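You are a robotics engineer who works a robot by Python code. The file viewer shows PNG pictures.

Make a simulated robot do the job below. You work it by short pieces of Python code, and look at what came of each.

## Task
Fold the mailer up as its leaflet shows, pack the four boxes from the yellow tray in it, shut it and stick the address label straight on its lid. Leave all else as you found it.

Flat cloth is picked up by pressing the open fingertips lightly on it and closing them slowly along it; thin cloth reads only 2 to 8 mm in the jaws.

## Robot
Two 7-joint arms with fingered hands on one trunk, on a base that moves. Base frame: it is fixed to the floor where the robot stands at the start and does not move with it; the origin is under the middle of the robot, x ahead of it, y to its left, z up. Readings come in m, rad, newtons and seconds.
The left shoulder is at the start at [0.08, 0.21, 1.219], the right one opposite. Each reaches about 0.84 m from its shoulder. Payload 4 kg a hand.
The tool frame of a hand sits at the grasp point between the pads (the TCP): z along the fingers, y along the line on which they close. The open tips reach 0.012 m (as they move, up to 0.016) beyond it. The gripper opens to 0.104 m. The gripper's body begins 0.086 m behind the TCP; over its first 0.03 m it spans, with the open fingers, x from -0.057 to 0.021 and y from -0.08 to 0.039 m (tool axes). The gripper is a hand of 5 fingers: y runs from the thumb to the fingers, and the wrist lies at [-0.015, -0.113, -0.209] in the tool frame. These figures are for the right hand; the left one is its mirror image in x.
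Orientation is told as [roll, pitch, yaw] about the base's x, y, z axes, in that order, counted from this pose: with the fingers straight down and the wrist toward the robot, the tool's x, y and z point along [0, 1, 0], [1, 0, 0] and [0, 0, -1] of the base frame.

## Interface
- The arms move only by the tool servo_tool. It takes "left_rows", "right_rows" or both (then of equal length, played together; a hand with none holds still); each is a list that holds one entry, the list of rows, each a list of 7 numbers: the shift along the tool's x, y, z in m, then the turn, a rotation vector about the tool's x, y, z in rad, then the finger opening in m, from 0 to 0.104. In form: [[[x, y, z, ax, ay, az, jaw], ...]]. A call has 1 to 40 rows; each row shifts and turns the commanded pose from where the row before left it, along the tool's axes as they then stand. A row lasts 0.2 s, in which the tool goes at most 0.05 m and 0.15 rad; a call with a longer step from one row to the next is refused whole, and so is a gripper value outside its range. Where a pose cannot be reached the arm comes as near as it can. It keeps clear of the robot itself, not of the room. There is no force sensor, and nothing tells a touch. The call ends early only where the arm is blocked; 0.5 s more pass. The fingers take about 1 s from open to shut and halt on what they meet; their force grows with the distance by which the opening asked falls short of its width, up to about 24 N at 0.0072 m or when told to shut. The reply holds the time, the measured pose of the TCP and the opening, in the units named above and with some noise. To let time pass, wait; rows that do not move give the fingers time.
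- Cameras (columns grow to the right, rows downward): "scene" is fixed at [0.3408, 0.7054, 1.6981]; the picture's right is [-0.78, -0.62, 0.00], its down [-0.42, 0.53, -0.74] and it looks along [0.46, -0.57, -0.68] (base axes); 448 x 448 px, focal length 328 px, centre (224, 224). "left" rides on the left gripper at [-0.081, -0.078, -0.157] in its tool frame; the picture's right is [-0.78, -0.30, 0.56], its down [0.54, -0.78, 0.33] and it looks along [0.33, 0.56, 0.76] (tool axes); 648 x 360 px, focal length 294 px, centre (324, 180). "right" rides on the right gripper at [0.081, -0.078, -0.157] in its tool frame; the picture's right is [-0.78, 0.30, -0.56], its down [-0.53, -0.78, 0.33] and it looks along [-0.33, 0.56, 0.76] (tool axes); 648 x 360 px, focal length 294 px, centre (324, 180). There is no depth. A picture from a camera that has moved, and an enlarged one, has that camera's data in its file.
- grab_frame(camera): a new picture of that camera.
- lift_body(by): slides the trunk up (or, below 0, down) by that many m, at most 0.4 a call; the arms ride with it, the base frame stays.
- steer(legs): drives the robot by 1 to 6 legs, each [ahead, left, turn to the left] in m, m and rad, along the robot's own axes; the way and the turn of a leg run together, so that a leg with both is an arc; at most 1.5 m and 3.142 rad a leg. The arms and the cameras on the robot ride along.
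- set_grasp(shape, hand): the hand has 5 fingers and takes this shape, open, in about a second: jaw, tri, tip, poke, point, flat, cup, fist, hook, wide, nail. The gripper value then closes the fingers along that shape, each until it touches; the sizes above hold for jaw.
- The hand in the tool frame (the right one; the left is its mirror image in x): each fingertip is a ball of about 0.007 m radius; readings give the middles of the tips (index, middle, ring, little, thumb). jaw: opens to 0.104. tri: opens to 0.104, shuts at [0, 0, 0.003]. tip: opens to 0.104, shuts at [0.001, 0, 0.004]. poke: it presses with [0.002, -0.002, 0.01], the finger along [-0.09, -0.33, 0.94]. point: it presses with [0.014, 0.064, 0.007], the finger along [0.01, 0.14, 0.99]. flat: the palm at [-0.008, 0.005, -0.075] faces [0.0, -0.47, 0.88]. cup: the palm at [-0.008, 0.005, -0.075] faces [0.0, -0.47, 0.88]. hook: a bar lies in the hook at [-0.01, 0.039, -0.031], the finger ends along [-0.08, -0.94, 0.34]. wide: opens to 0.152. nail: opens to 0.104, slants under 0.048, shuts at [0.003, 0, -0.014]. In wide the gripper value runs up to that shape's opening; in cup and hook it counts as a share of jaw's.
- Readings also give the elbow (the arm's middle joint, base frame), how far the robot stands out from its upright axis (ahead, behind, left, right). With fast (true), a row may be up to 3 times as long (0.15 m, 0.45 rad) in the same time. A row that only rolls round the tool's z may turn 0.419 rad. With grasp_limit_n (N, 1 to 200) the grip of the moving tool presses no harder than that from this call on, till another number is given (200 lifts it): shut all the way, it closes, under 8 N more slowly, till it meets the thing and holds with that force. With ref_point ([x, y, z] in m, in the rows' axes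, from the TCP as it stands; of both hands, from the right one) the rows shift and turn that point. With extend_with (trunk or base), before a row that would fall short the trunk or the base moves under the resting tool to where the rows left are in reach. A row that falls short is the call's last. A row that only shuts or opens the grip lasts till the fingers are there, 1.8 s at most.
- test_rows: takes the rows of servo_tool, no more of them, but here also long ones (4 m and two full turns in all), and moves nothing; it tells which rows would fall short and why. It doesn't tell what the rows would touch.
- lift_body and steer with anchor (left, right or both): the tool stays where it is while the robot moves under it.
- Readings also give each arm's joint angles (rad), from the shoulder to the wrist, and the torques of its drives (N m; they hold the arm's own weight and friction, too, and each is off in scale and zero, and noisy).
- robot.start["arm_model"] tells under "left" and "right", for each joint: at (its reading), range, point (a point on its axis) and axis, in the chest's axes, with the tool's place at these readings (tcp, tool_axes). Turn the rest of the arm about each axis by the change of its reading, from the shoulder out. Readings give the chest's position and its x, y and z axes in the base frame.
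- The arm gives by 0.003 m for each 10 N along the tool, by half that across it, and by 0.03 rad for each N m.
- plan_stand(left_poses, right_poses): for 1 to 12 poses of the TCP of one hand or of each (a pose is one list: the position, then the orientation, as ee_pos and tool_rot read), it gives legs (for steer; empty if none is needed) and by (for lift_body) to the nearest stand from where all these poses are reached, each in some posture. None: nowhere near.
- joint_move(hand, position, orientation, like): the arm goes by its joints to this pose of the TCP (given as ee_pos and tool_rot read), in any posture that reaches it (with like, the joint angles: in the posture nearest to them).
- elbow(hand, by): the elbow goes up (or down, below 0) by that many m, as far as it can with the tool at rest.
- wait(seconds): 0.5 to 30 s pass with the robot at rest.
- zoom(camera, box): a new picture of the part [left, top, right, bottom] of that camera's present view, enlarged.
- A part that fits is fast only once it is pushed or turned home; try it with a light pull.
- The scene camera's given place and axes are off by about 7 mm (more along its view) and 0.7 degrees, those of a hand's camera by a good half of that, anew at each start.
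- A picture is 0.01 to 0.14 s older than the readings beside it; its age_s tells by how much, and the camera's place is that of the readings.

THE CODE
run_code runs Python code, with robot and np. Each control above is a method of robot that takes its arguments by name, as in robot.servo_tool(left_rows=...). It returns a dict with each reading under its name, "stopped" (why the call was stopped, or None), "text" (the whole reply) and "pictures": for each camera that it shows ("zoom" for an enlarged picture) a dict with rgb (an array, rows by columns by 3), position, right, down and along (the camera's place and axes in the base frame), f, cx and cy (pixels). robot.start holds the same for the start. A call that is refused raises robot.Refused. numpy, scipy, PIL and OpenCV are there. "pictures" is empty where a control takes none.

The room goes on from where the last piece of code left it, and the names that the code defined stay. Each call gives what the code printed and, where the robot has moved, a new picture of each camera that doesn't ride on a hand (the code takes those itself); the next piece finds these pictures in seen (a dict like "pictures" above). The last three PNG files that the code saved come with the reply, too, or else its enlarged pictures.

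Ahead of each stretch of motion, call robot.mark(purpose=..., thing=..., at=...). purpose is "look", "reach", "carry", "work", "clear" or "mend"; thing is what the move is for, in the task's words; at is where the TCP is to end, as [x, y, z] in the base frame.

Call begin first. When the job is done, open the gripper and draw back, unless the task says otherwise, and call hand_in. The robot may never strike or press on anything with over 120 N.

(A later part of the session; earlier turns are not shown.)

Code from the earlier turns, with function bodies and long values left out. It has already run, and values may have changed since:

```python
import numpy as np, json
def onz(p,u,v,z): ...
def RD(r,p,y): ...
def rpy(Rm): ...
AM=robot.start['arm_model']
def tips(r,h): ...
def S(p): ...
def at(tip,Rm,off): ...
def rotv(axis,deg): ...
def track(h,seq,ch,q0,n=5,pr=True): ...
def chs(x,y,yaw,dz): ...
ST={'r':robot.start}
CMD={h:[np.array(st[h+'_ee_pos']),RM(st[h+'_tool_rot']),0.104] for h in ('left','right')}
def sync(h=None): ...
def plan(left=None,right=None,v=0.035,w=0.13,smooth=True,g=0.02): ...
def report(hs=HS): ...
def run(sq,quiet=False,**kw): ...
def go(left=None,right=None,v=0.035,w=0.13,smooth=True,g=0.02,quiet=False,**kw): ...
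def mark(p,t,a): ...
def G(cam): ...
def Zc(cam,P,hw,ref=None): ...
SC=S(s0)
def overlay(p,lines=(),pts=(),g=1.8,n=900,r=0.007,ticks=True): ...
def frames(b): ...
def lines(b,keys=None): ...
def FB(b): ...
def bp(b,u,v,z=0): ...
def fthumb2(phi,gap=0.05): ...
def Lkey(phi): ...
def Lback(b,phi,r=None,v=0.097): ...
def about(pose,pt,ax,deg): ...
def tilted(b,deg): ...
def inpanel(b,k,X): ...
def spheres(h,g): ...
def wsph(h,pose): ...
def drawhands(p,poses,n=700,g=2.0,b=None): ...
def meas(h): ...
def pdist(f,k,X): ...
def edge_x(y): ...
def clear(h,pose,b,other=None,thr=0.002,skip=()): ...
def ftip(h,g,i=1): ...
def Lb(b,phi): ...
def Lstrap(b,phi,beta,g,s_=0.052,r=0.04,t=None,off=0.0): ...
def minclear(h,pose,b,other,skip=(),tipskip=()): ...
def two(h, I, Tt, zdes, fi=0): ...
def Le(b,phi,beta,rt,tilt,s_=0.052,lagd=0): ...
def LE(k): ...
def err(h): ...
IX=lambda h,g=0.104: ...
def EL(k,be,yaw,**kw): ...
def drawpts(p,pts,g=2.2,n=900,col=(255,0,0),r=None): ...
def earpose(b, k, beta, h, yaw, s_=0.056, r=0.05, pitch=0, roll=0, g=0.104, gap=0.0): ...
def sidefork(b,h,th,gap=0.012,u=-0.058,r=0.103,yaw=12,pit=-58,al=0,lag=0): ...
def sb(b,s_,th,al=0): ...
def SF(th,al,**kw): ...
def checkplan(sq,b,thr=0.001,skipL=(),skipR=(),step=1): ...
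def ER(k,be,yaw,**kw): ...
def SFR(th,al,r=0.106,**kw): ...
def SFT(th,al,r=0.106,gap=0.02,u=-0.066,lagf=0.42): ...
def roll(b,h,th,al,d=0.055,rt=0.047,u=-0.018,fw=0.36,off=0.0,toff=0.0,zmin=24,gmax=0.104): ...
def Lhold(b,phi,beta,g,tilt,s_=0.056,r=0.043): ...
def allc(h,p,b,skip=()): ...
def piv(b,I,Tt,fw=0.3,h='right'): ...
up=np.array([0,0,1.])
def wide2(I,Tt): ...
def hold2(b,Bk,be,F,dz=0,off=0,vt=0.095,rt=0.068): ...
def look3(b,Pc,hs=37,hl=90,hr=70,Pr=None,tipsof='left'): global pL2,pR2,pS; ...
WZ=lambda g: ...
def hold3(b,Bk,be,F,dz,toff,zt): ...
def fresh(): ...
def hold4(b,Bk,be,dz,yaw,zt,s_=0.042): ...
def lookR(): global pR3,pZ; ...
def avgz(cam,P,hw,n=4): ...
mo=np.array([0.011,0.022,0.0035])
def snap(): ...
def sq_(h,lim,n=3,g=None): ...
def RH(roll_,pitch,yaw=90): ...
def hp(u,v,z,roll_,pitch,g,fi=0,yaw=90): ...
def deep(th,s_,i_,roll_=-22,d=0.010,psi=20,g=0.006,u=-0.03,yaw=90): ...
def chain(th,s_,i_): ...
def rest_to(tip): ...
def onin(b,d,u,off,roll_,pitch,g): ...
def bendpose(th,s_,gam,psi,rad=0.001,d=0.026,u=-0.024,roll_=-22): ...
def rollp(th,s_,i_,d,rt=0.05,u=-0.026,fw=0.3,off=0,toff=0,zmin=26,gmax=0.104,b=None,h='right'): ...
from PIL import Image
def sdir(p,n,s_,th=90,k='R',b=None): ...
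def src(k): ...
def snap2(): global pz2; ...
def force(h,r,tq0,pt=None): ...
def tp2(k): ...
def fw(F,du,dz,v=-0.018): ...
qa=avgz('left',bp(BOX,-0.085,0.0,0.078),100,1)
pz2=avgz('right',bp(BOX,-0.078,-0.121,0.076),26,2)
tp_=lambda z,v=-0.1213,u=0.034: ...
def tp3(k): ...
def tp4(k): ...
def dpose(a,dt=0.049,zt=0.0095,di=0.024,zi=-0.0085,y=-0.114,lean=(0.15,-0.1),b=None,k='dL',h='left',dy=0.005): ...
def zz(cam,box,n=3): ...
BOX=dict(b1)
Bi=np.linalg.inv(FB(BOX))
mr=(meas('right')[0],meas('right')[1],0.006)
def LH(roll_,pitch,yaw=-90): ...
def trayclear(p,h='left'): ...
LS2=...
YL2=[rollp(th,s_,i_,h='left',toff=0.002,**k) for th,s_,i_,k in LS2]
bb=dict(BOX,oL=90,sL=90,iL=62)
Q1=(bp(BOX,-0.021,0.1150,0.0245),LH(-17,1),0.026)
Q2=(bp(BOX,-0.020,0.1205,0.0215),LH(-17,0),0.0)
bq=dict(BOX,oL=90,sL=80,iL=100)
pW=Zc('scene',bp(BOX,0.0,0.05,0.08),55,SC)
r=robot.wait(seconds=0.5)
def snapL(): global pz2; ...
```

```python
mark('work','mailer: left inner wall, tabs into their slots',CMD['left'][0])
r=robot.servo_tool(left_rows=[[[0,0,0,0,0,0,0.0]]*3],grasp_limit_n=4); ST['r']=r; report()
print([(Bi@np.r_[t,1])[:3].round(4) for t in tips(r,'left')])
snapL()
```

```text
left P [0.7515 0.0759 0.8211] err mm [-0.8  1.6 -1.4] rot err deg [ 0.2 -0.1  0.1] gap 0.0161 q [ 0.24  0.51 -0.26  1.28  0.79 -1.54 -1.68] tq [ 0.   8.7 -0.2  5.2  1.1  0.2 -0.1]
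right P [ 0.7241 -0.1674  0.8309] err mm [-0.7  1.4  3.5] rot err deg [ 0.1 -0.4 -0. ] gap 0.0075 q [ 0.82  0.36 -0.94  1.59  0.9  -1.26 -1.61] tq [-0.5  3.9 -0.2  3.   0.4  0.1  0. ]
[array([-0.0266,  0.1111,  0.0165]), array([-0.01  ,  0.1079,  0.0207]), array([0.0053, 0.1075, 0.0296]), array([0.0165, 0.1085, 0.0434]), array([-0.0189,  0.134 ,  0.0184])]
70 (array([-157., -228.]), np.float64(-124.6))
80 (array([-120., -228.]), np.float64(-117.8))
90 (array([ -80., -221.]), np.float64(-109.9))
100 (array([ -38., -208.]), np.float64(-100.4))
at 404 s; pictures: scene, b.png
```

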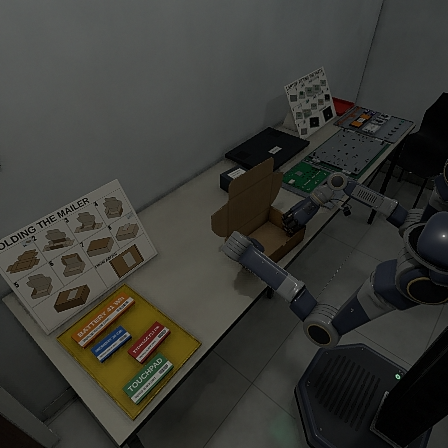

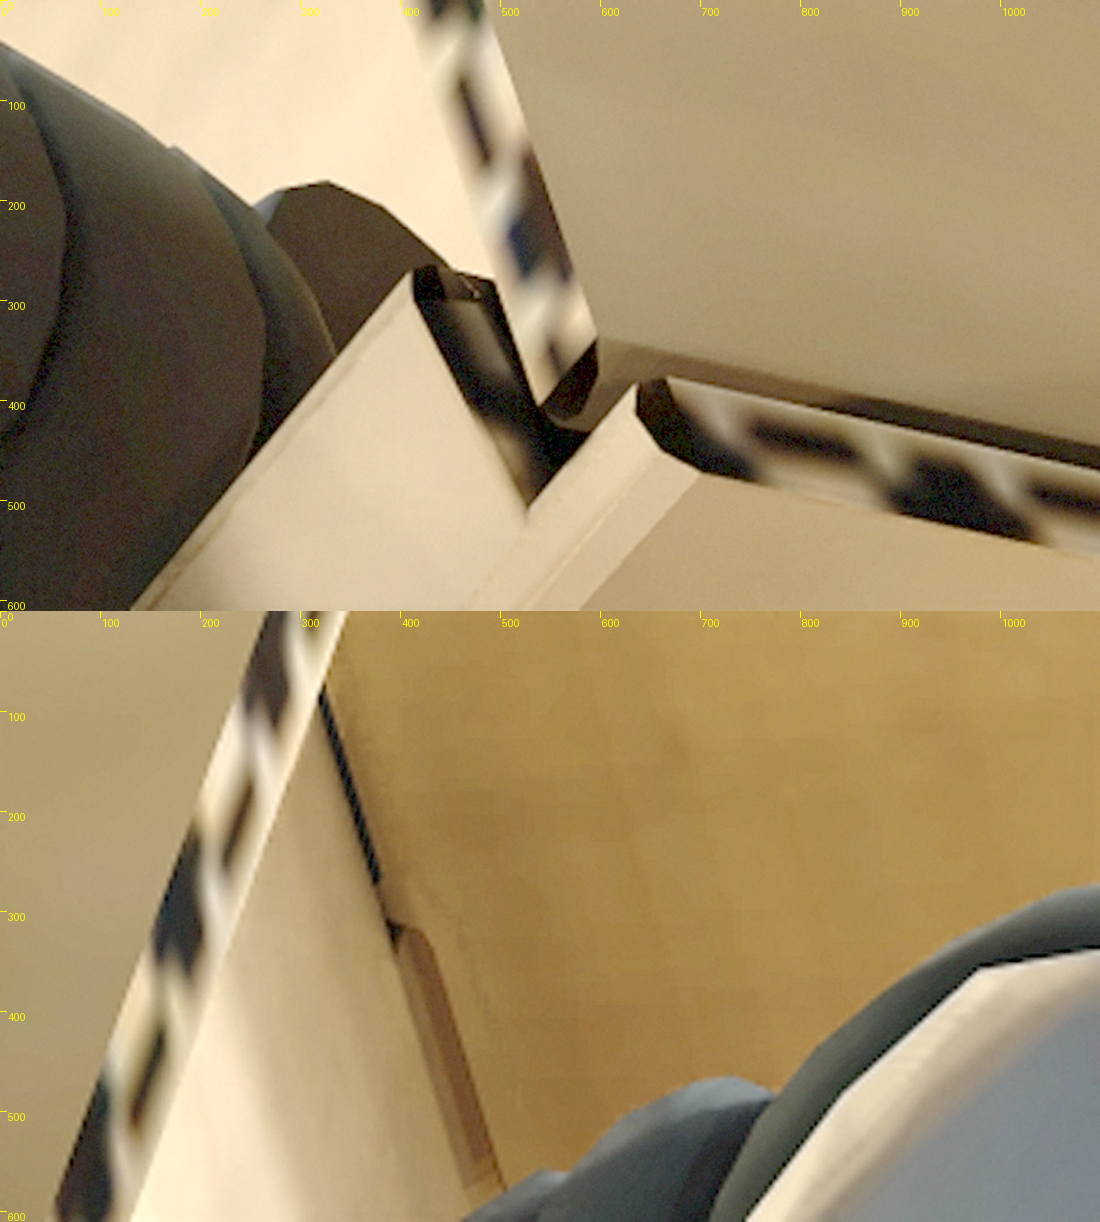

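```python
mark('work','mailer: left inner wall, test the catch',CMD['left'][0])
r=robot.servo_tool(left_rows=[[[0,0,0,0,0,0,0.016]]*2],grasp_limit_n=200); ST['r']=r; CMD['left'][2]=0.016; report(['left'])
print([(Bi@np.r_[t,1])[:3].round(4) for t in tips(r,'left')])
snapL()
```

```text
left P [0.7521 0.0742 0.8213] err mm [-0.2 -0.1 -1.2] rot err deg [-0. -0.  0.] gap 0.0162 q [ 0.24  0.51 -0.26  1.28  0.8  -1.54 -1.68] tq [ 1.3  9.9  0.7  5.9  0.7  0.3 -0.1]
[array([-0.0241,  0.1055,  0.0156]), array([-0.0092,  0.1054,  0.0197]), array([0.0059, 0.1056, 0.0285]), array([0.0171, 0.1028, 0.0445]), array([-0.0188,  0.1366,  0.0178])]
70 (array([-157., -229.]), np.float64(-124.5))
80 (array([-120., -229.]), np.float64(-117.8))
90 (array([ -80., -222.]), np.float64(-109.9))
100 (array([ -38., -208.]), np.float64(-100.5))
at 405 s; pictures: scene, b.png
```

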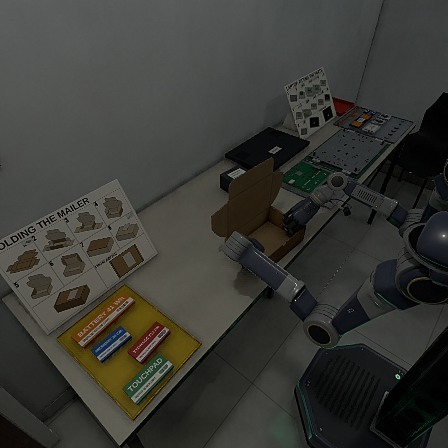

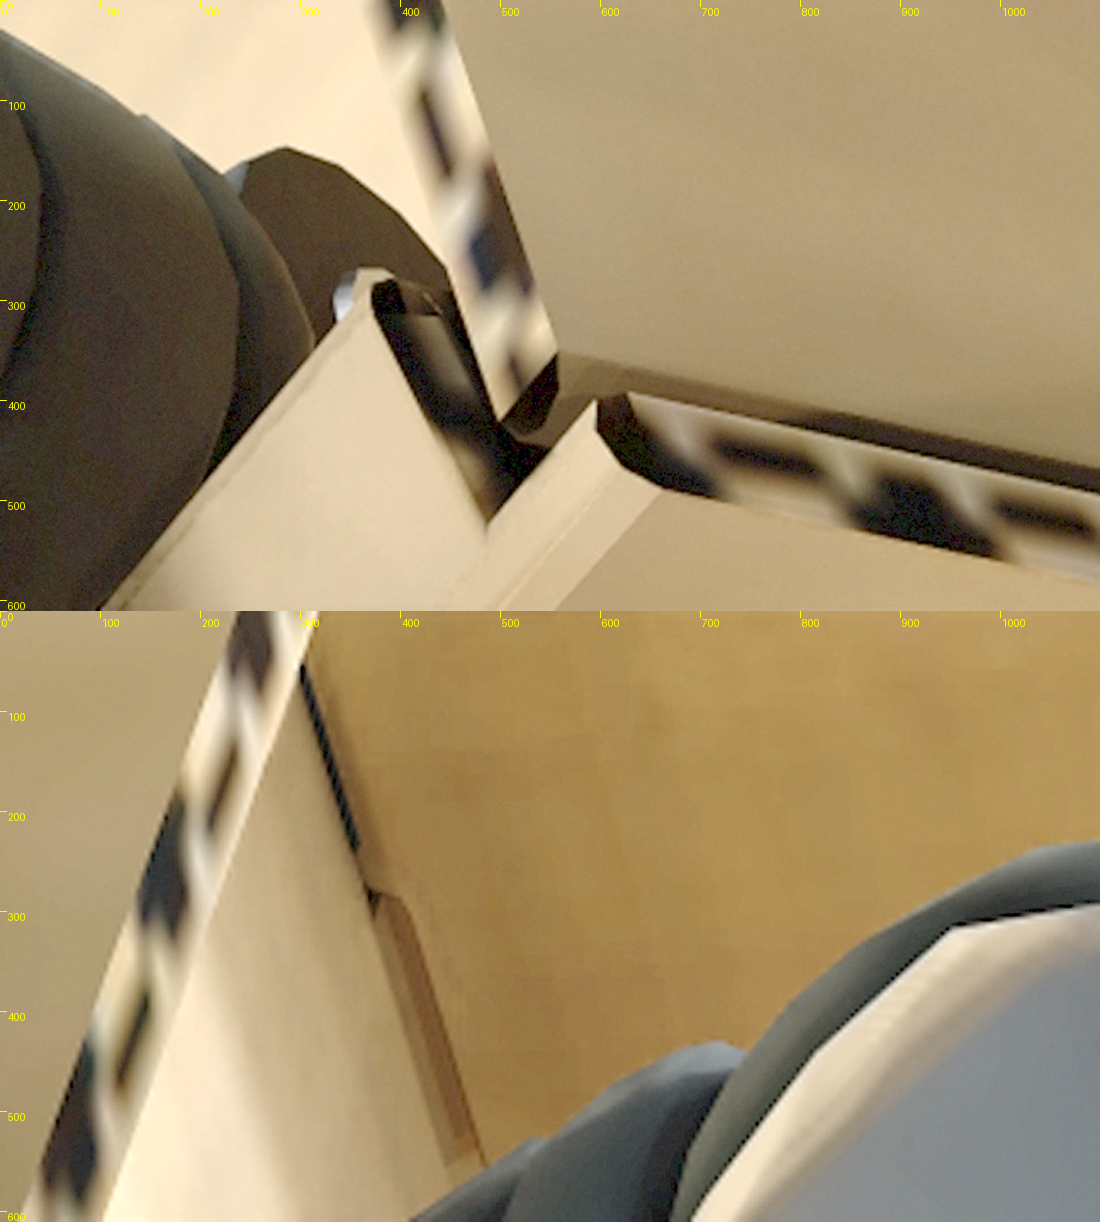

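```python
BOX.update(oL=89.4,sL=80,iL=100); bq=dict(BOX)
RL=rotv([0,0,1],BOX['yaw'])@RD(2.5,-4,-90)
tl_=lambda z,v=0.1228,u=0.0:(at(bp(BOX,u,v,z),RL,mo),RL,0.03)
path=[(bp(BOX,-0.021,0.1225,0.04),LH(-14,0),0.03),(bp(BOX,-0.016,0.1245,0.085),LH(-6,-2),0.03),tl_(0.0955,0.112),tl_(0.0905)]
sq=plan(left=path,v=0.02,w=0.1,g=0.008); checkplan(sq,BOX,thr=0.002)
mark('reach','mailer: ridge of the left double wall',path[-1][0])
r=run(sq); TQ0=list(r['left_joint torques'])
print([(Bi@np.r_[t,1])[:3].round(4) for t in tips(r,'left')])
def snapL2():
    global pz2,qa
    qa=avgz('left',bp(BOX,-0.012,0.122,0.08),45,2)
    pz2=avgz('left',bp(BOX,-0.078,0.121,0.076),18,1)
    for s_ in (70,80,90,100): print(s_,sdir(pz2,1100,s_,k='L'))
    qb=avgz('right',bp(BOX,0.065,0.119,0.012),14,2)
    Image.fromarray(np.vstack([overlay(qa,lines(bq,['oL','sL','iL']),tips(ST['r'],'left'),n=1100,g=1.0),overlay(pz2,[],[],g=1.0,n=1100)])).save('a.png')
    Image.fromarray(overlay(qb,[],[],g=1.0,n=1100)).save('b.png')
snapL2()
```

```text
8 rows 0 l eFL:ttip 2
left P [0.7637 0.0985 0.8918] err mm [ 0.2  0.7 -1.2] rot err deg [-0.1 -0.1 -0.1] gap 0.029 q [ 0.23  0.8  -0.21  1.05  0.9  -1.82 -1.52] tq [ 1.4 12.7  0.6  6.   0.7  0.2 -0.1]
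[array([-0.0171,  0.1242,  0.0879]), array([0.0002, 0.1237, 0.0887]), array([0.0173, 0.123 , 0.0934]), array([0.0315, 0.1226, 0.1066]), array([-0.0091,  0.1678,  0.0862])]
70 (array([-149., -218.]), np.float64(-124.4))
80 (array([-135., -208.]), np.float64(-123.0))
90 (array([-117., -191.]), np.float64(-121.4))
100 (array([ -96., -170.]), np.float64(-119.4))
at 407 s; pictures: scene, a.png, b.png
```

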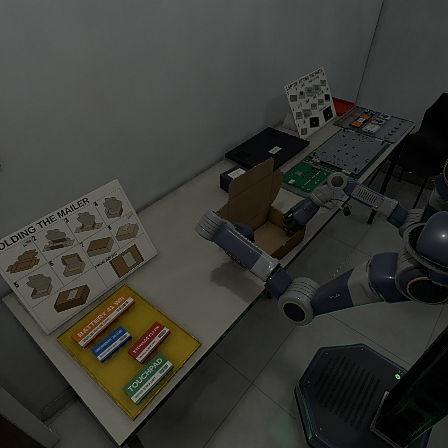

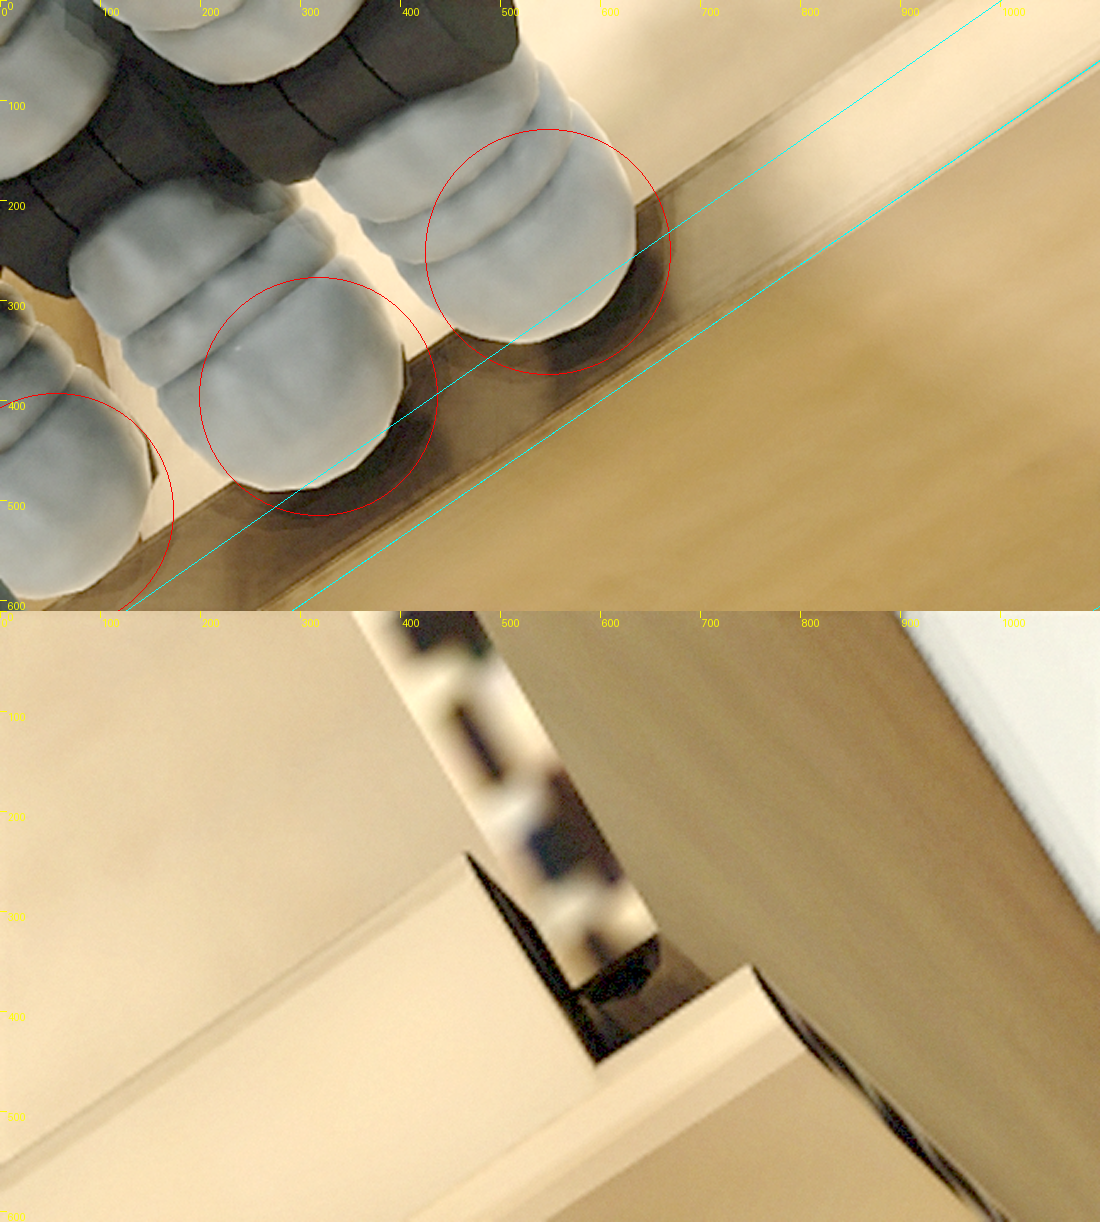

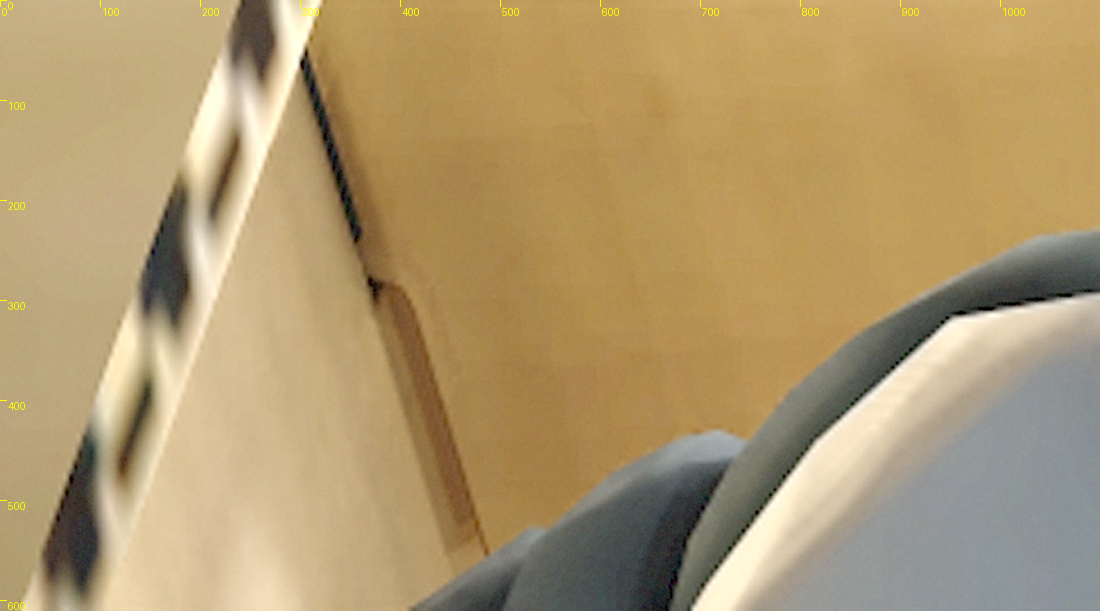

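```python
s_=qa['rgb'].shape[1]/1100
for (u,v,z) in ((640,205,0.078),(410,360,0.078),(700,315,0.077),(450,480,0.077),(527,238,0.0879),(290,385,0.0887)):
    print((Bi@np.r_[onz(qa,u*s_,v*s_,0.801+z),1])[:3].round(4))
```

```text
[-0.0186  0.1181  0.078 ]
[0.0001 0.1177 0.078 ]
[-0.0194  0.1264  0.077 ]
[0.0004 0.126  0.077 ]
[-0.0161  0.1226  0.0879]
[0.0019 0.1219 0.0887]
at 407 s; pictures: none, as the robot has not moved
```

```python
def tl(k):
    P,Rm,g=tl_(0.0860-0.0085*k,0.1236+0.0035*k); return P+np.array([-0.0006*k,0,0]),Rm,g
mark('work','mailer: tabs of the left inner wall into their slots',tl(2.1)[0])
r=go(left=[tl_(0.087,0.1240),tl(0.5),tl(1.2),tl(2.1)],v=0.004); report(['right'])
print(force('left',r,TQ0,np.mean(tips(r,'left')[:2],0)))
print([(Bi@np.r_[t,1])[:3].round(4) for t in tips(r,'left')])
snapL2()
```

```text
left P [0.7642 0.1026 0.8872] err mm [ 1.2 -3.3 16.6] rot err deg [-2.1 -0.4 -0.3] gap 0.0308 q [ 0.25  0.8  -0.2   1.01  0.92 -1.81 -1.57] tq [ 2.7  0.4 -3.2 -2.3 -4.8  0.4 -0.8]
right P [ 0.723  -0.1673  0.8305] err mm [-1.8  1.5  3.1] rot err deg [ 0.2 -0.6 -0.1] gap 0.0076 q [ 0.81  0.36 -0.94  1.58  0.9  -1.25 -1.61] tq [-0.1  4.9  0.1  3.2  0.3 -0.5  0.2]
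(array([-2.9, -2.5, 31.6]), array([0.558]))
[array([-0.0165,  0.1235,  0.0837]), array([0.0002, 0.1278, 0.0849]), array([0.0173, 0.1271, 0.0899]), array([0.0314, 0.1271, 0.1032]), array([-0.0089,  0.1718,  0.0808])]
70 (array([-145., -212.]), np.float64(-124.4))
80 (array([-129., -199.]), np.float64(-122.9))
90 (array([-109., -181.]), np.float64(-121.1))
100 (array([ -86., -158.]), np.float64(-118.7))
at 409 s; pictures: scene, a.png, b.png
```

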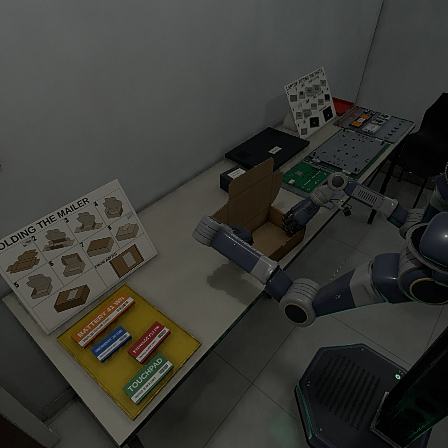

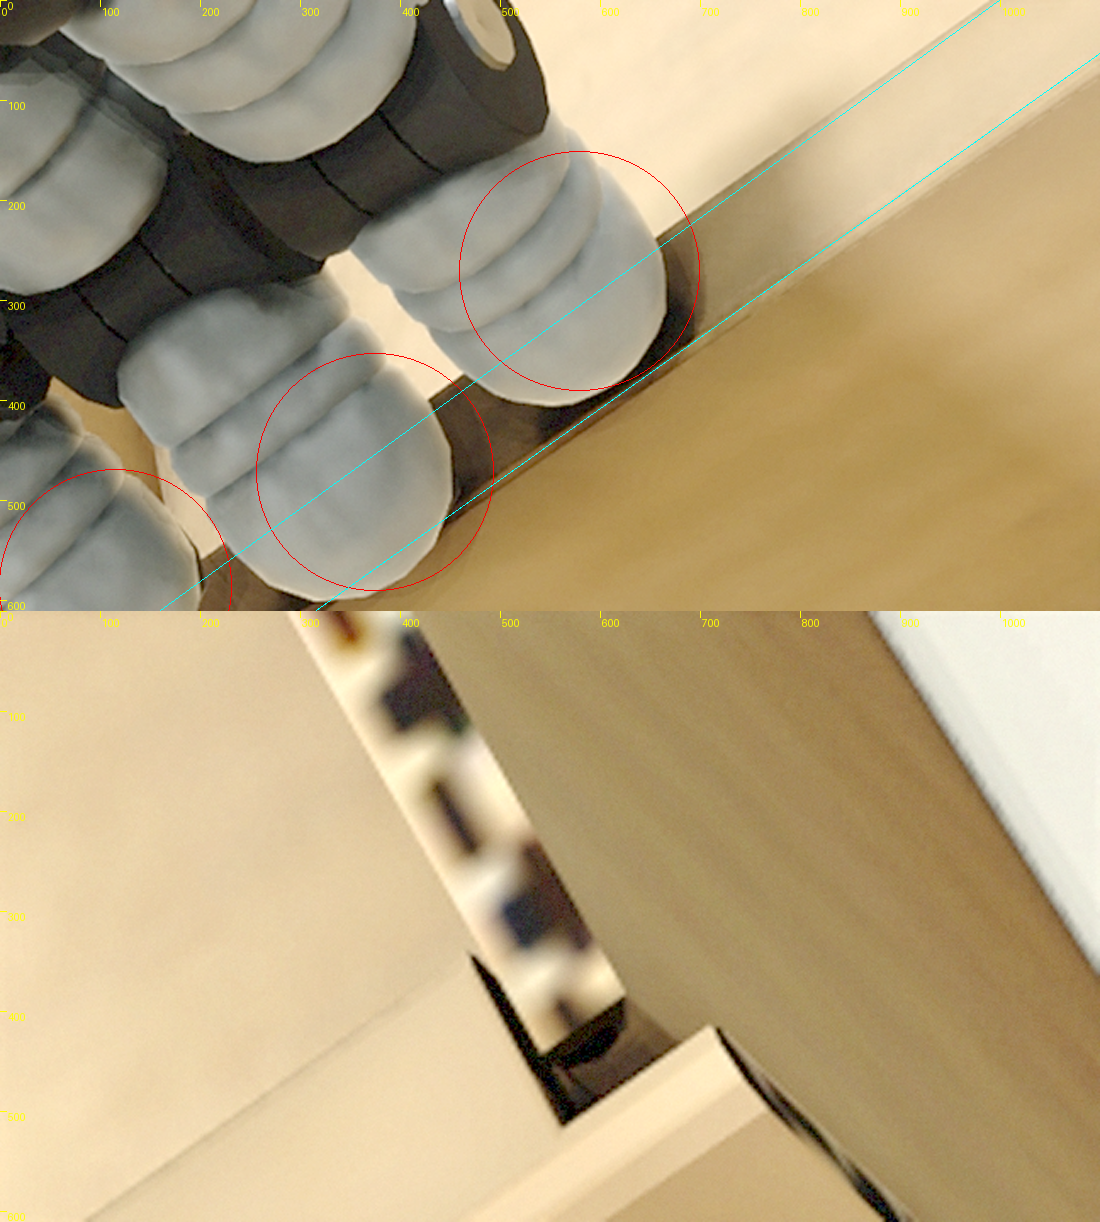

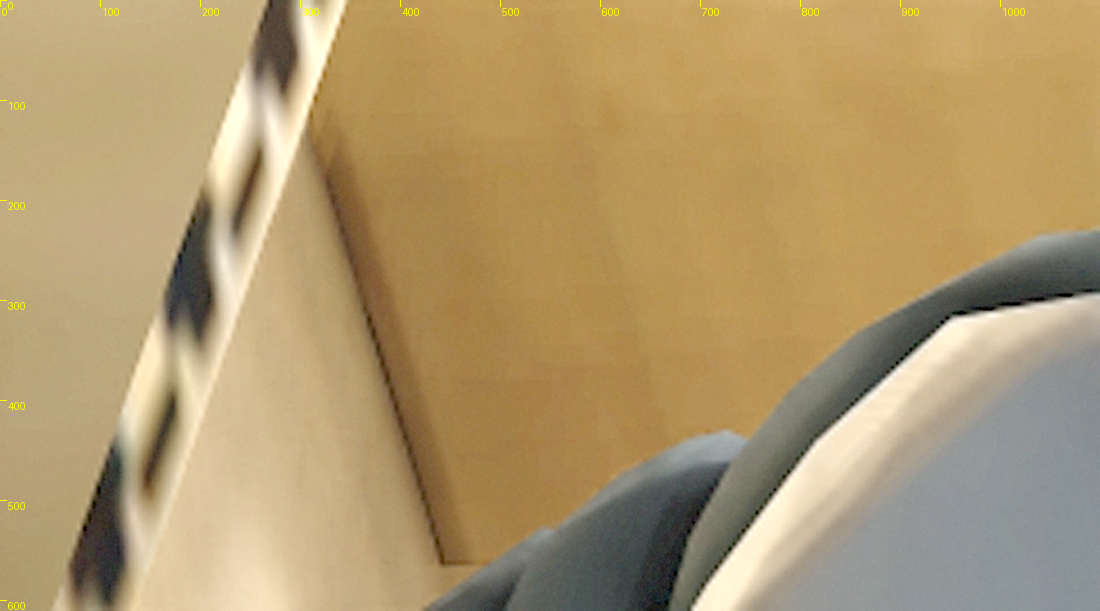

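```python
r=ST['r']
for k in ('stands out','trunk travel left (down, up)','robot x, y, heading','chest position'): print(k,r[k])
print(AM['left']['range'])
pD=avgz('scene',np.array([1.05,-0.27,0.87]),20,4)
Image.fromarray(overlay(pD,[],[],n=1000,g=1.0)).save('a.png')
pS=G('scene'); Image.fromarray(overlay(pS,[],[],n=1100,g=2.2)).save('b.png')
```

```text
stands out [0.601, 0.27, 0.335, 0.352]
trunk travel left (down, up) [-0.593, 0.247]
robot x, y, heading [0.2195, -0.0476, 0.002]
chest position [0.2189, -0.0466, 1.2185]
[[-1.8675, 1.8675], [-1.15192, 2.16421], [-2.56563, 2.56563], [0.03491, 2.56563], [-2.86234, 2.86234], [-2.00713, 2.00713], [-3.00197, 3.00197]]
at 409 s; pictures: a.png, b.png
```

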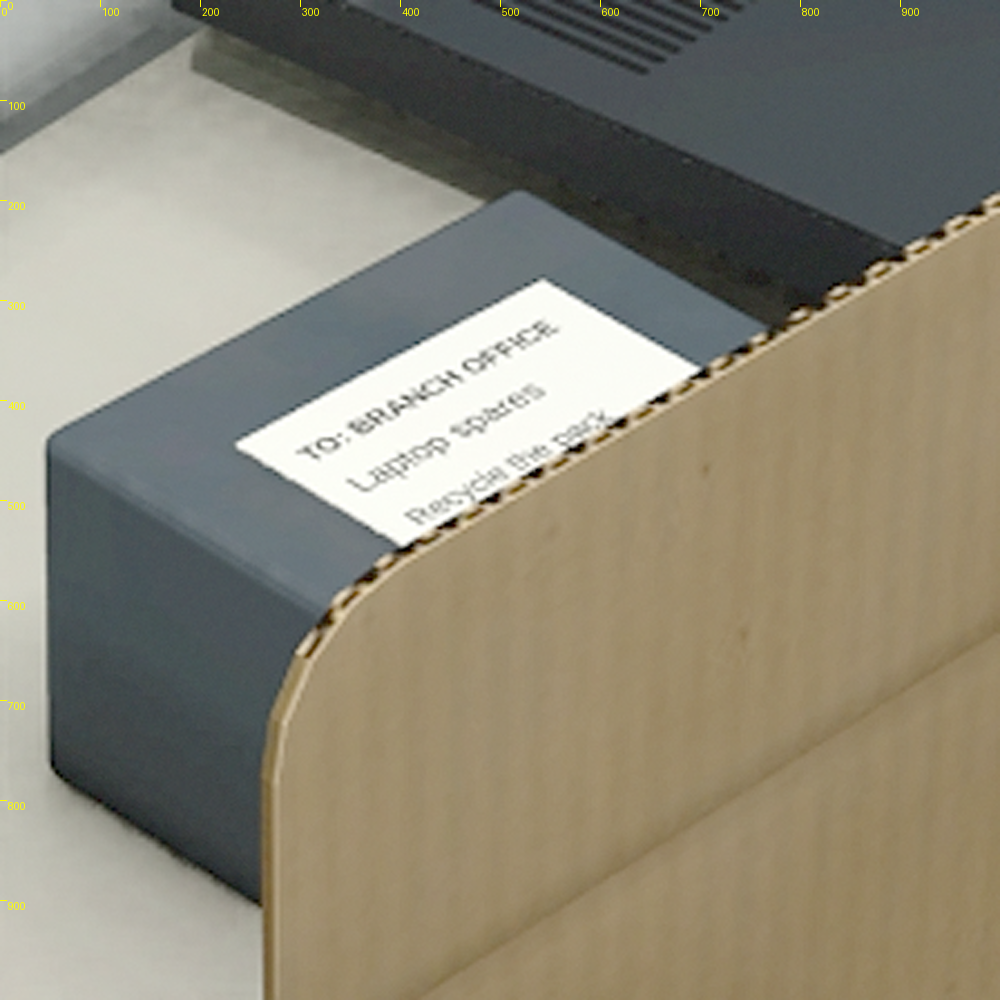

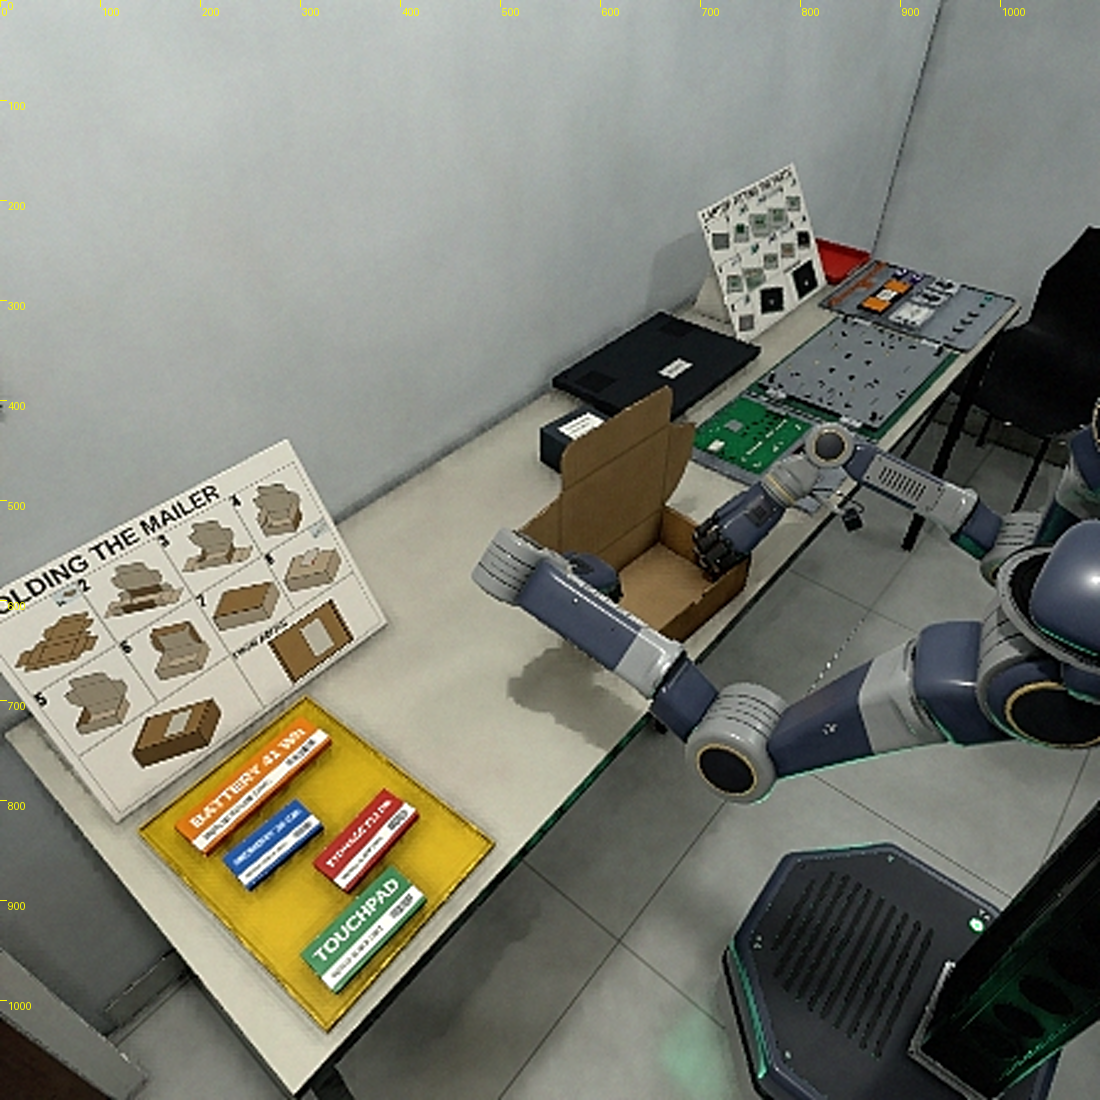

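```python
def Wpose(b,h,phi,gam,psi,tilt,g,d=0.04,x=0.108,off=0.0):
    # index tip on the dust flap's outer face; hand orientation given in the lid's frame
    sg=1 if h=='left' else -1; k='dL' if sg>0 else 'dR'
    bb=dict(b,**{k:phi,'lid':gam+90-b['Bk']}); f=frames(bb)[k]
    I=(f@np.array([d,-sg*x,-0.0085-off,1]))[:3]
    Rm=rotv([0,0,1],b['yaw'])@rotv([0,1,0],-gam)@rotv([1,0,0],-sg*tilt)@RD(0,0,sg*psi)
    return (at(I,Rm,ftip(h,g,0)),Rm,g),bb
print(frames(BOX)['dR']@np.array([0.04,0.1,0,1]),frames(BOX)['dL']@np.array([0.04,-0.1,0,1]))
bT=dict(BOX,x=0.80,y=0.12,yaw=0,Bk=90.5,lid=-2,oL=90,sL=93,iL=87)
q0=np.array([0.0,0.75,-0.17,1.55,0.1,-1.55,0.0])
for bx,by,dz in ((0.26,0.12,0.0),(0.26,0.12,-0.06)):
    ch=chs(bx,by,0,dz); print('==',bx,by,dz)
    seq=[('hovB',np.array([0.95,0.49,0.90]),RD(0,0,2)),('B',np.array([0.964,0.50,0.811]),RD(0,0,2)),('mid',np.array([0.80,0.33,0.95]),RD(0,0,0)),('hovbox',np.array([0.79,0.12,0.93]),RD(0,0,0)),('in',np.array([0.795,0.12,0.815]),RD(0,0,0)),('hovT',np.array([0.732,0.545,0.90]),RD(0,0,0)),('T',np.array([0.732,0.545,0.81]),RD(0,0,0))]
    print(track('left',seq,ch,q0,pr=False))
    WS=[(-9,-2,-9,10,0.03),(20,-2,30,18,0.004),(48,-2,58,28,0.004),(75,-2,56,28,0.02),(101,-2,52,28,0.034),(101,25,52,28,0.034),(101,52,52,28,0.034)]
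    seq=[]
    for w in WS:
        p,bb=Wpose(bT,'left',*w); seq.append((str(w[:3]),p[0],p[1]))
        if dz==0:
            pr,b2_=Wpose(bT,'right',*w); print(w,p[0].round(3),np.degrees(rpy(p[1])).round(0),clear('left',p,dict(bb,dR=w[0]),pr,thr=0.008))
    track('left',seq,ch,q0)
    print(track('right',[('lab0',np.array([0.93,-0.25,0.93]),RD(0,-45,0)),('lab',np.array([1.0,-0.27,0.872]),RD(0,-45,0)),('lid',np.array([0.745,0.11,0.90]),RD(0,-45,0))],ch,q0,pr=False))
```

```text
[ 0.8279 -0.2092  0.9761  1.    ] [0.8633 0.0975 0.9758 1.    ]
== 0.26 0.12 0.0
['hovB 0.000 m0.52(j6)', 'B 0.000 m0.39(j4)', 'mid 0.000 m0.38(j6)', 'hovbox 0.000 m0.38(j6)', 'in 0.000 m0.47(j6)', 'hovT 0.000 m0.42(j6)', 'T 0.000 m0.47(j6)']
(-9, -2, -9, 10, 0.03) [0.879 0.283 0.986] [-10.   0.  -9.] dL:itip 0
(20, -2, 30, 18, 0.004) [0.869 0.277 0.988] [-15.  11.  29.] dL:mtip -3
(48, -2, 58, 28, 0.004) [0.851 0.265 0.99 ] [-14.  25.  55.] dL:mtip -4
(75, -2, 56, 28, 0.02) [0.834 0.245 0.994] [-15.  24.  53.] dL:itip 0
(101, -2, 52, 28, 0.034) [0.825 0.224 0.996] [-16.  23.  49.] dL:itip 0
(101, 25, 52, 28, 0.034) [0.776 0.224 0.958] [-37.   4.  44.] dL:itip 0
(101, 52, 52, 28, 0.034) [0.751 0.224 0.901] [-56. -15.  46.] dL:itip 0, oL:rtip 5, sL:rtip 5
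(-9, -2, -9) 0.000 m0.44(j6) [ 0.0724  0.8227 -0.0415  1.3658  0.2834 -1.5721 -0.0379] [0.5435 0.3464 0.9999 0.7761 0.351  1.1902]
(20, -2, 30) 0.000 m0.28(j6) [-0.0628  0.8385 -0.0132  1.3945 -0.0672 -1.7249  0.6588] [0.5471 0.3177 1.0032 0.7702 0.2998 1.2039]
(48, -2, 58) 0.000 m0.07(j6) [-0.1498  0.9168  0.0813  1.3109 -0.1785 -1.9385  1.0961] [0.5609 0.2953 1.0203 0.7863 0.2856 1.2191]
(75, -2, 56) 0.000 m0.03(j6) [-0.1904  0.8787  0.0695  1.3976 -0.1748 -1.9728  1.1084] [0.5518 0.288  1.0118 0.7663 0.2678 1.2215]
(101, -2, 52) 0.000 m0.03(j6) [-0.227   0.8496  0.0545  1.4555 -0.1588 -1.969   1.1008] [0.5442 0.2818 1.0056 0.751  0.2508 1.2215]
(101, 25, 52) 0.000 m0.10(j6) [-0.2828  0.2633 -0.0044  1.9729 -0.2516 -1.4559  1.2274] [0.3944 0.3143 0.9234 0.6084 0.2508 1.1248]
(101, 52, 52) 0.000 m0.56(j4) [-0.2726 -0.2537 -0.1022  1.8928 -0.874  -0.5429  1.8765] [0.2475 0.358  0.9325 0.5253 0.2508 0.9739]
['lab0 0.000 m0.65(j6)', 'lab 0.000 m0.65(j4)', 'lid 0.000 m0.84(j4)']
== 0.26 0.12 -0.06
['hovB 0.000 m0.49(j6)', 'B 0.000 m0.57(j4)', 'mid 0.000 m0.20(j6)', 'hovbox 0.000 m0.20(j6)', 'in 0.000 m0.31(j6)', 'hovT 0.000 m0.25(j6)', 'T 0.000 m0.30(j6)']
(-9, -2, -9) 0.000 m0.30(j6) [ 0.064   0.9596 -0.0284  1.3644  0.2822 -1.7043 -0.007 ] [0.5714 0.3462 0.9701 0.7761 0.351  1.1902]
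(20, -2, 30) 0.000 m0.15(j6) [-0.0605  0.9816 -0.0169  1.3841 -0.0644 -1.8573  0.6514] [0.5756 0.3166 0.9753 0.7702 0.2998 1.2039]
(48, -2, 58) 0.000 m0.02(j6) [-0.3623  1.1099  0.4411  1.2901 -0.5471 -1.9871  0.8728] [0.5783 0.2303 1.0091 0.7863 0.2856 1.219 ]
(75, -2, 56) 0.000 m0.02(j6) [-0.4807  1.1076  0.5383  1.3754 -0.6482 -1.9871  0.8114] [0.564  0.201  1.0093 0.7663 0.2678 1.2215]
(101, -2, 52) 0.000 m0.02(j6) [-0.5354  1.0834  0.5337  1.4333 -0.6314 -1.9871  0.7905] [0.5535 0.1908 1.003  0.751  0.2509 1.2215]
(101, 25, 52) 0.000 m0.07(j6) [-0.7941  0.5146  0.6057  2.0224 -0.4192 -1.5948  0.9409] [0.4232 0.2275 0.8892 0.6084 0.2509 1.1248]
(101, 52, 52) 0.000 m0.45(j4) [-0.9427 -0.2213  0.4612  2.0585 -0.6986 -0.7998  1.782 ] [0.2818 0.3928 0.8692 0.5253 0.2508 0.9739]
['lab0 0.000 m0.62(j6)', 'lab 0.000 m0.86(j4)', 'lid 0.000 m0.68(j4)']
at 409 s; pictures: none, as the robot has not moved
```

```python
BOX.update(oL=89.7,sL=95,iL=85)
Lh=(np.array([0.865,0.30,0.955]),RD(0,-6,0),0.075)
mark('clear','mailer: ridge of the left double wall',tl_(0.10,0.126)[0])
go(left=[tl(1.2),tl(0.4),tl_(0.0875,0.1245),tl_(0.098,0.127)],v=0.008,quiet=True)
qb=avgz('right',bp(BOX,0.065,0.119,0.012),14,2)
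path=[(bp(BOX,0.0,0.21,0.125),rotv([0,0,1],BOX['yaw'])@RD(0,-4,-65),0.04),(np.array([0.83,0.265,0.95]),RD(0,-6,-25),0.06),Lh]
c=np.array([BOX['x'],BOX['y'],0.83]); Pr,Rr=about((CMD['right'][0]+np.array([0,0.0005,0.0035]),CMD['right'][1]),c,up,5.4)[:2]
sq=plan(left=path,right=[(CMD['right'][0]+np.array([0,0.0005,0.0035]),CMD['right'][1],0.0),(Pr,Rr,0.0)],v=0.04,w=0.14)
checkplan({'left':sq['left']},BOX,thr=0.01)
mark('reach','BATTERY box in the yellow tray',Lh[0])
r=run(sq)
pW=Zc('scene',bp(BOX,0.0,0.0,0.08),62,SC)
BOX['yaw']+=5.4; Bi=np.linalg.inv(FB(BOX)); B3=FB(BOX)[:3,:3]
Image.fromarray(overlay(pW,lines(BOX),[],n=1000,g=2.4)).save('a.png')
Image.fromarray(overlay(qb,[],[],g=1.0,n=900)).save('b.png')
pL0=G('left'); Image.fromarray(overlay(pL0,[],[],n=1296,g=1.5)).save('c.png')
```

```text
14 rows 
left P [0.865  0.2997 0.9533] err mm [ 0.  -0.3 -1.7] rot err deg [-0.3 -0.2 -0.3] gap 0.0747 q [ 0.35  0.79 -0.    1.27  0.25 -1.34 -0.31] tq [ 1.1 12.9 -0.1  6.2  0.2  0.8 -0.1]
right P [ 0.7357 -0.1683  0.8309] err mm [-0.6  2.9  0. ] rot err deg [-0.2  0.1  0.2] gap 0.008 q [ 0.79  0.47 -0.96  1.5   1.02 -1.28 -1.69] tq [0.8 6.8 1.2 4.  0.4 0.3 0. ]
at 415 s; pictures: scene, a.png, b.png, c.png
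```

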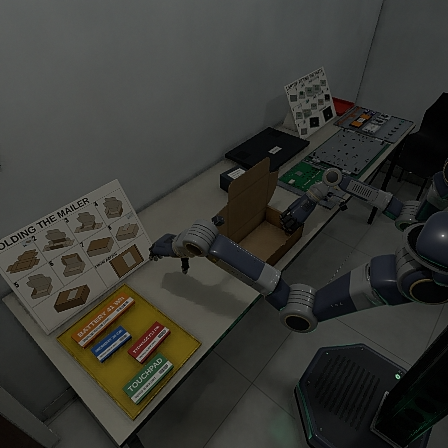

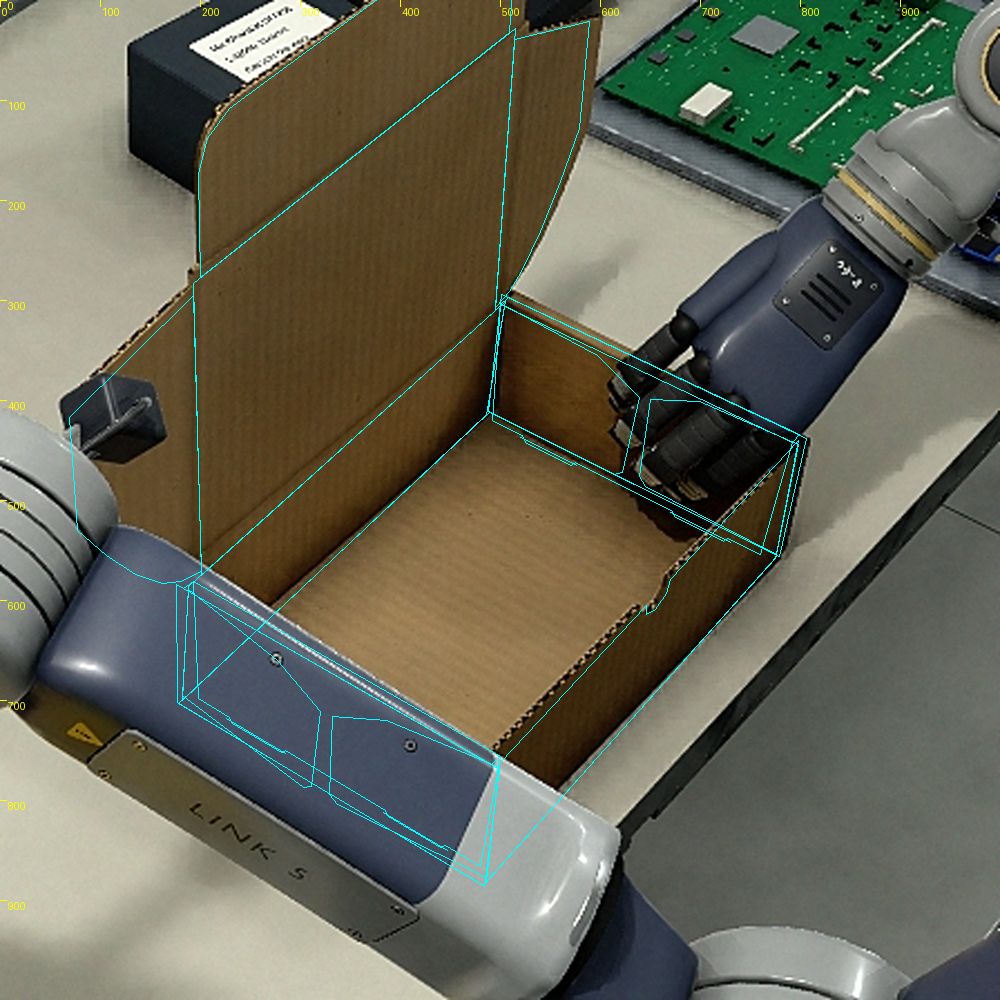

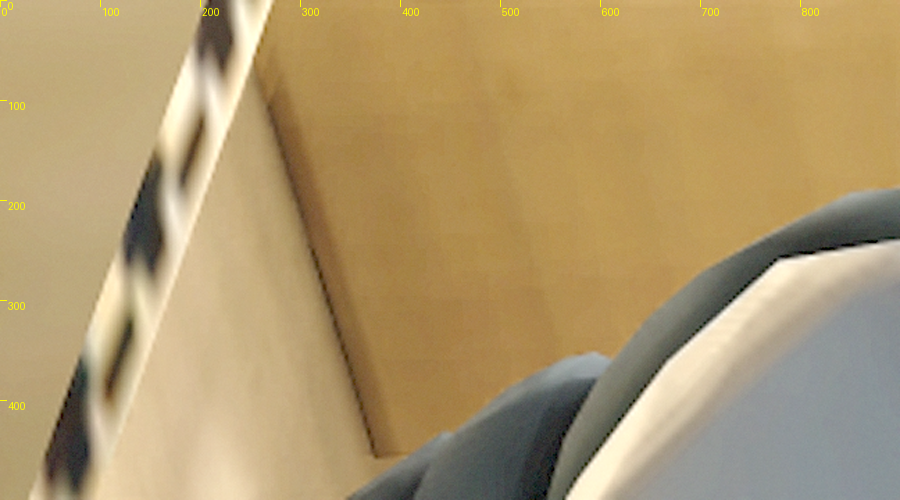

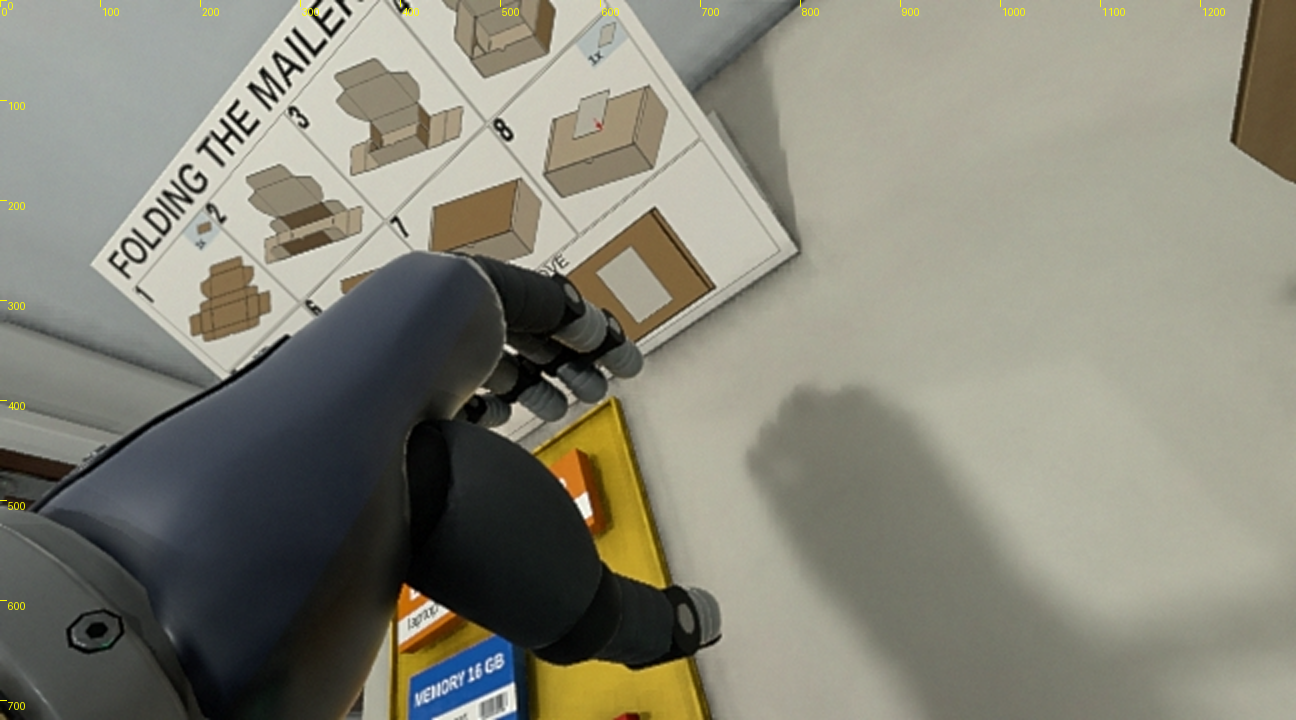

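```python
qA=zz('left',[255,205,335,280]); qB=zz('left',[190,290,340,360])
Image.fromarray(np.vstack([overlay(qA,[],[],n=900,g=1.6),overlay(qB,[],[],n=900,g=1.6)])).save('a.png')
x0=np.array(ST['r']['right_ee_pos'])
mark('carry','mailer: slide it next to the yellow tray',x0+np.array([0.04,0.168,0]))
r=robot.steer(legs=[[0.04,0.168,0.0]]); ST['r']=r; print(r['stopped'],r['robot x, y, heading'])
dd=np.array(r['right_ee_pos'])-x0; print(dd); sync(); report()
BOX['x']+=dd[0]; BOX['y']+=dd[1]-0.002; Bi=np.linalg.inv(FB(BOX))
pW=Zc('scene',bp(BOX,0.0,0.0,0.08),70,SC)
Image.fromarray(overlay(pW,lines(BOX),[],n=1000,g=2.4)).save('b.png')
pL1=G('left'); Image.fromarray(overlay(pL1,[],[],n=1296,g=1.5)).save('c.png')
```

```text
None [0.2593, 0.1264, -0.005]
[ 0.0389  0.1654 -0.0005]
left P [0.906  0.4692 0.9541] err mm [0. 0. 0.] rot err deg [0. 0. 0.] gap 0.0747 q [ 0.35  0.79 -0.    1.27  0.25 -1.34 -0.31] tq [ 1.3 13.5 -0.   6.4  0.2  0.8 -0.1]
right P [ 0.7746 -0.0029  0.8304] err mm [0. 0. 0.] rot err deg [0. 0. 0.] gap 0.0081 q [ 0.79  0.47 -0.96  1.5   1.02 -1.28 -1.69] tq [0.4 7.  0.9 4.2 0.5 0.7 0. ]
at 417 s; pictures: scene, a.png, b.png, c.png
```

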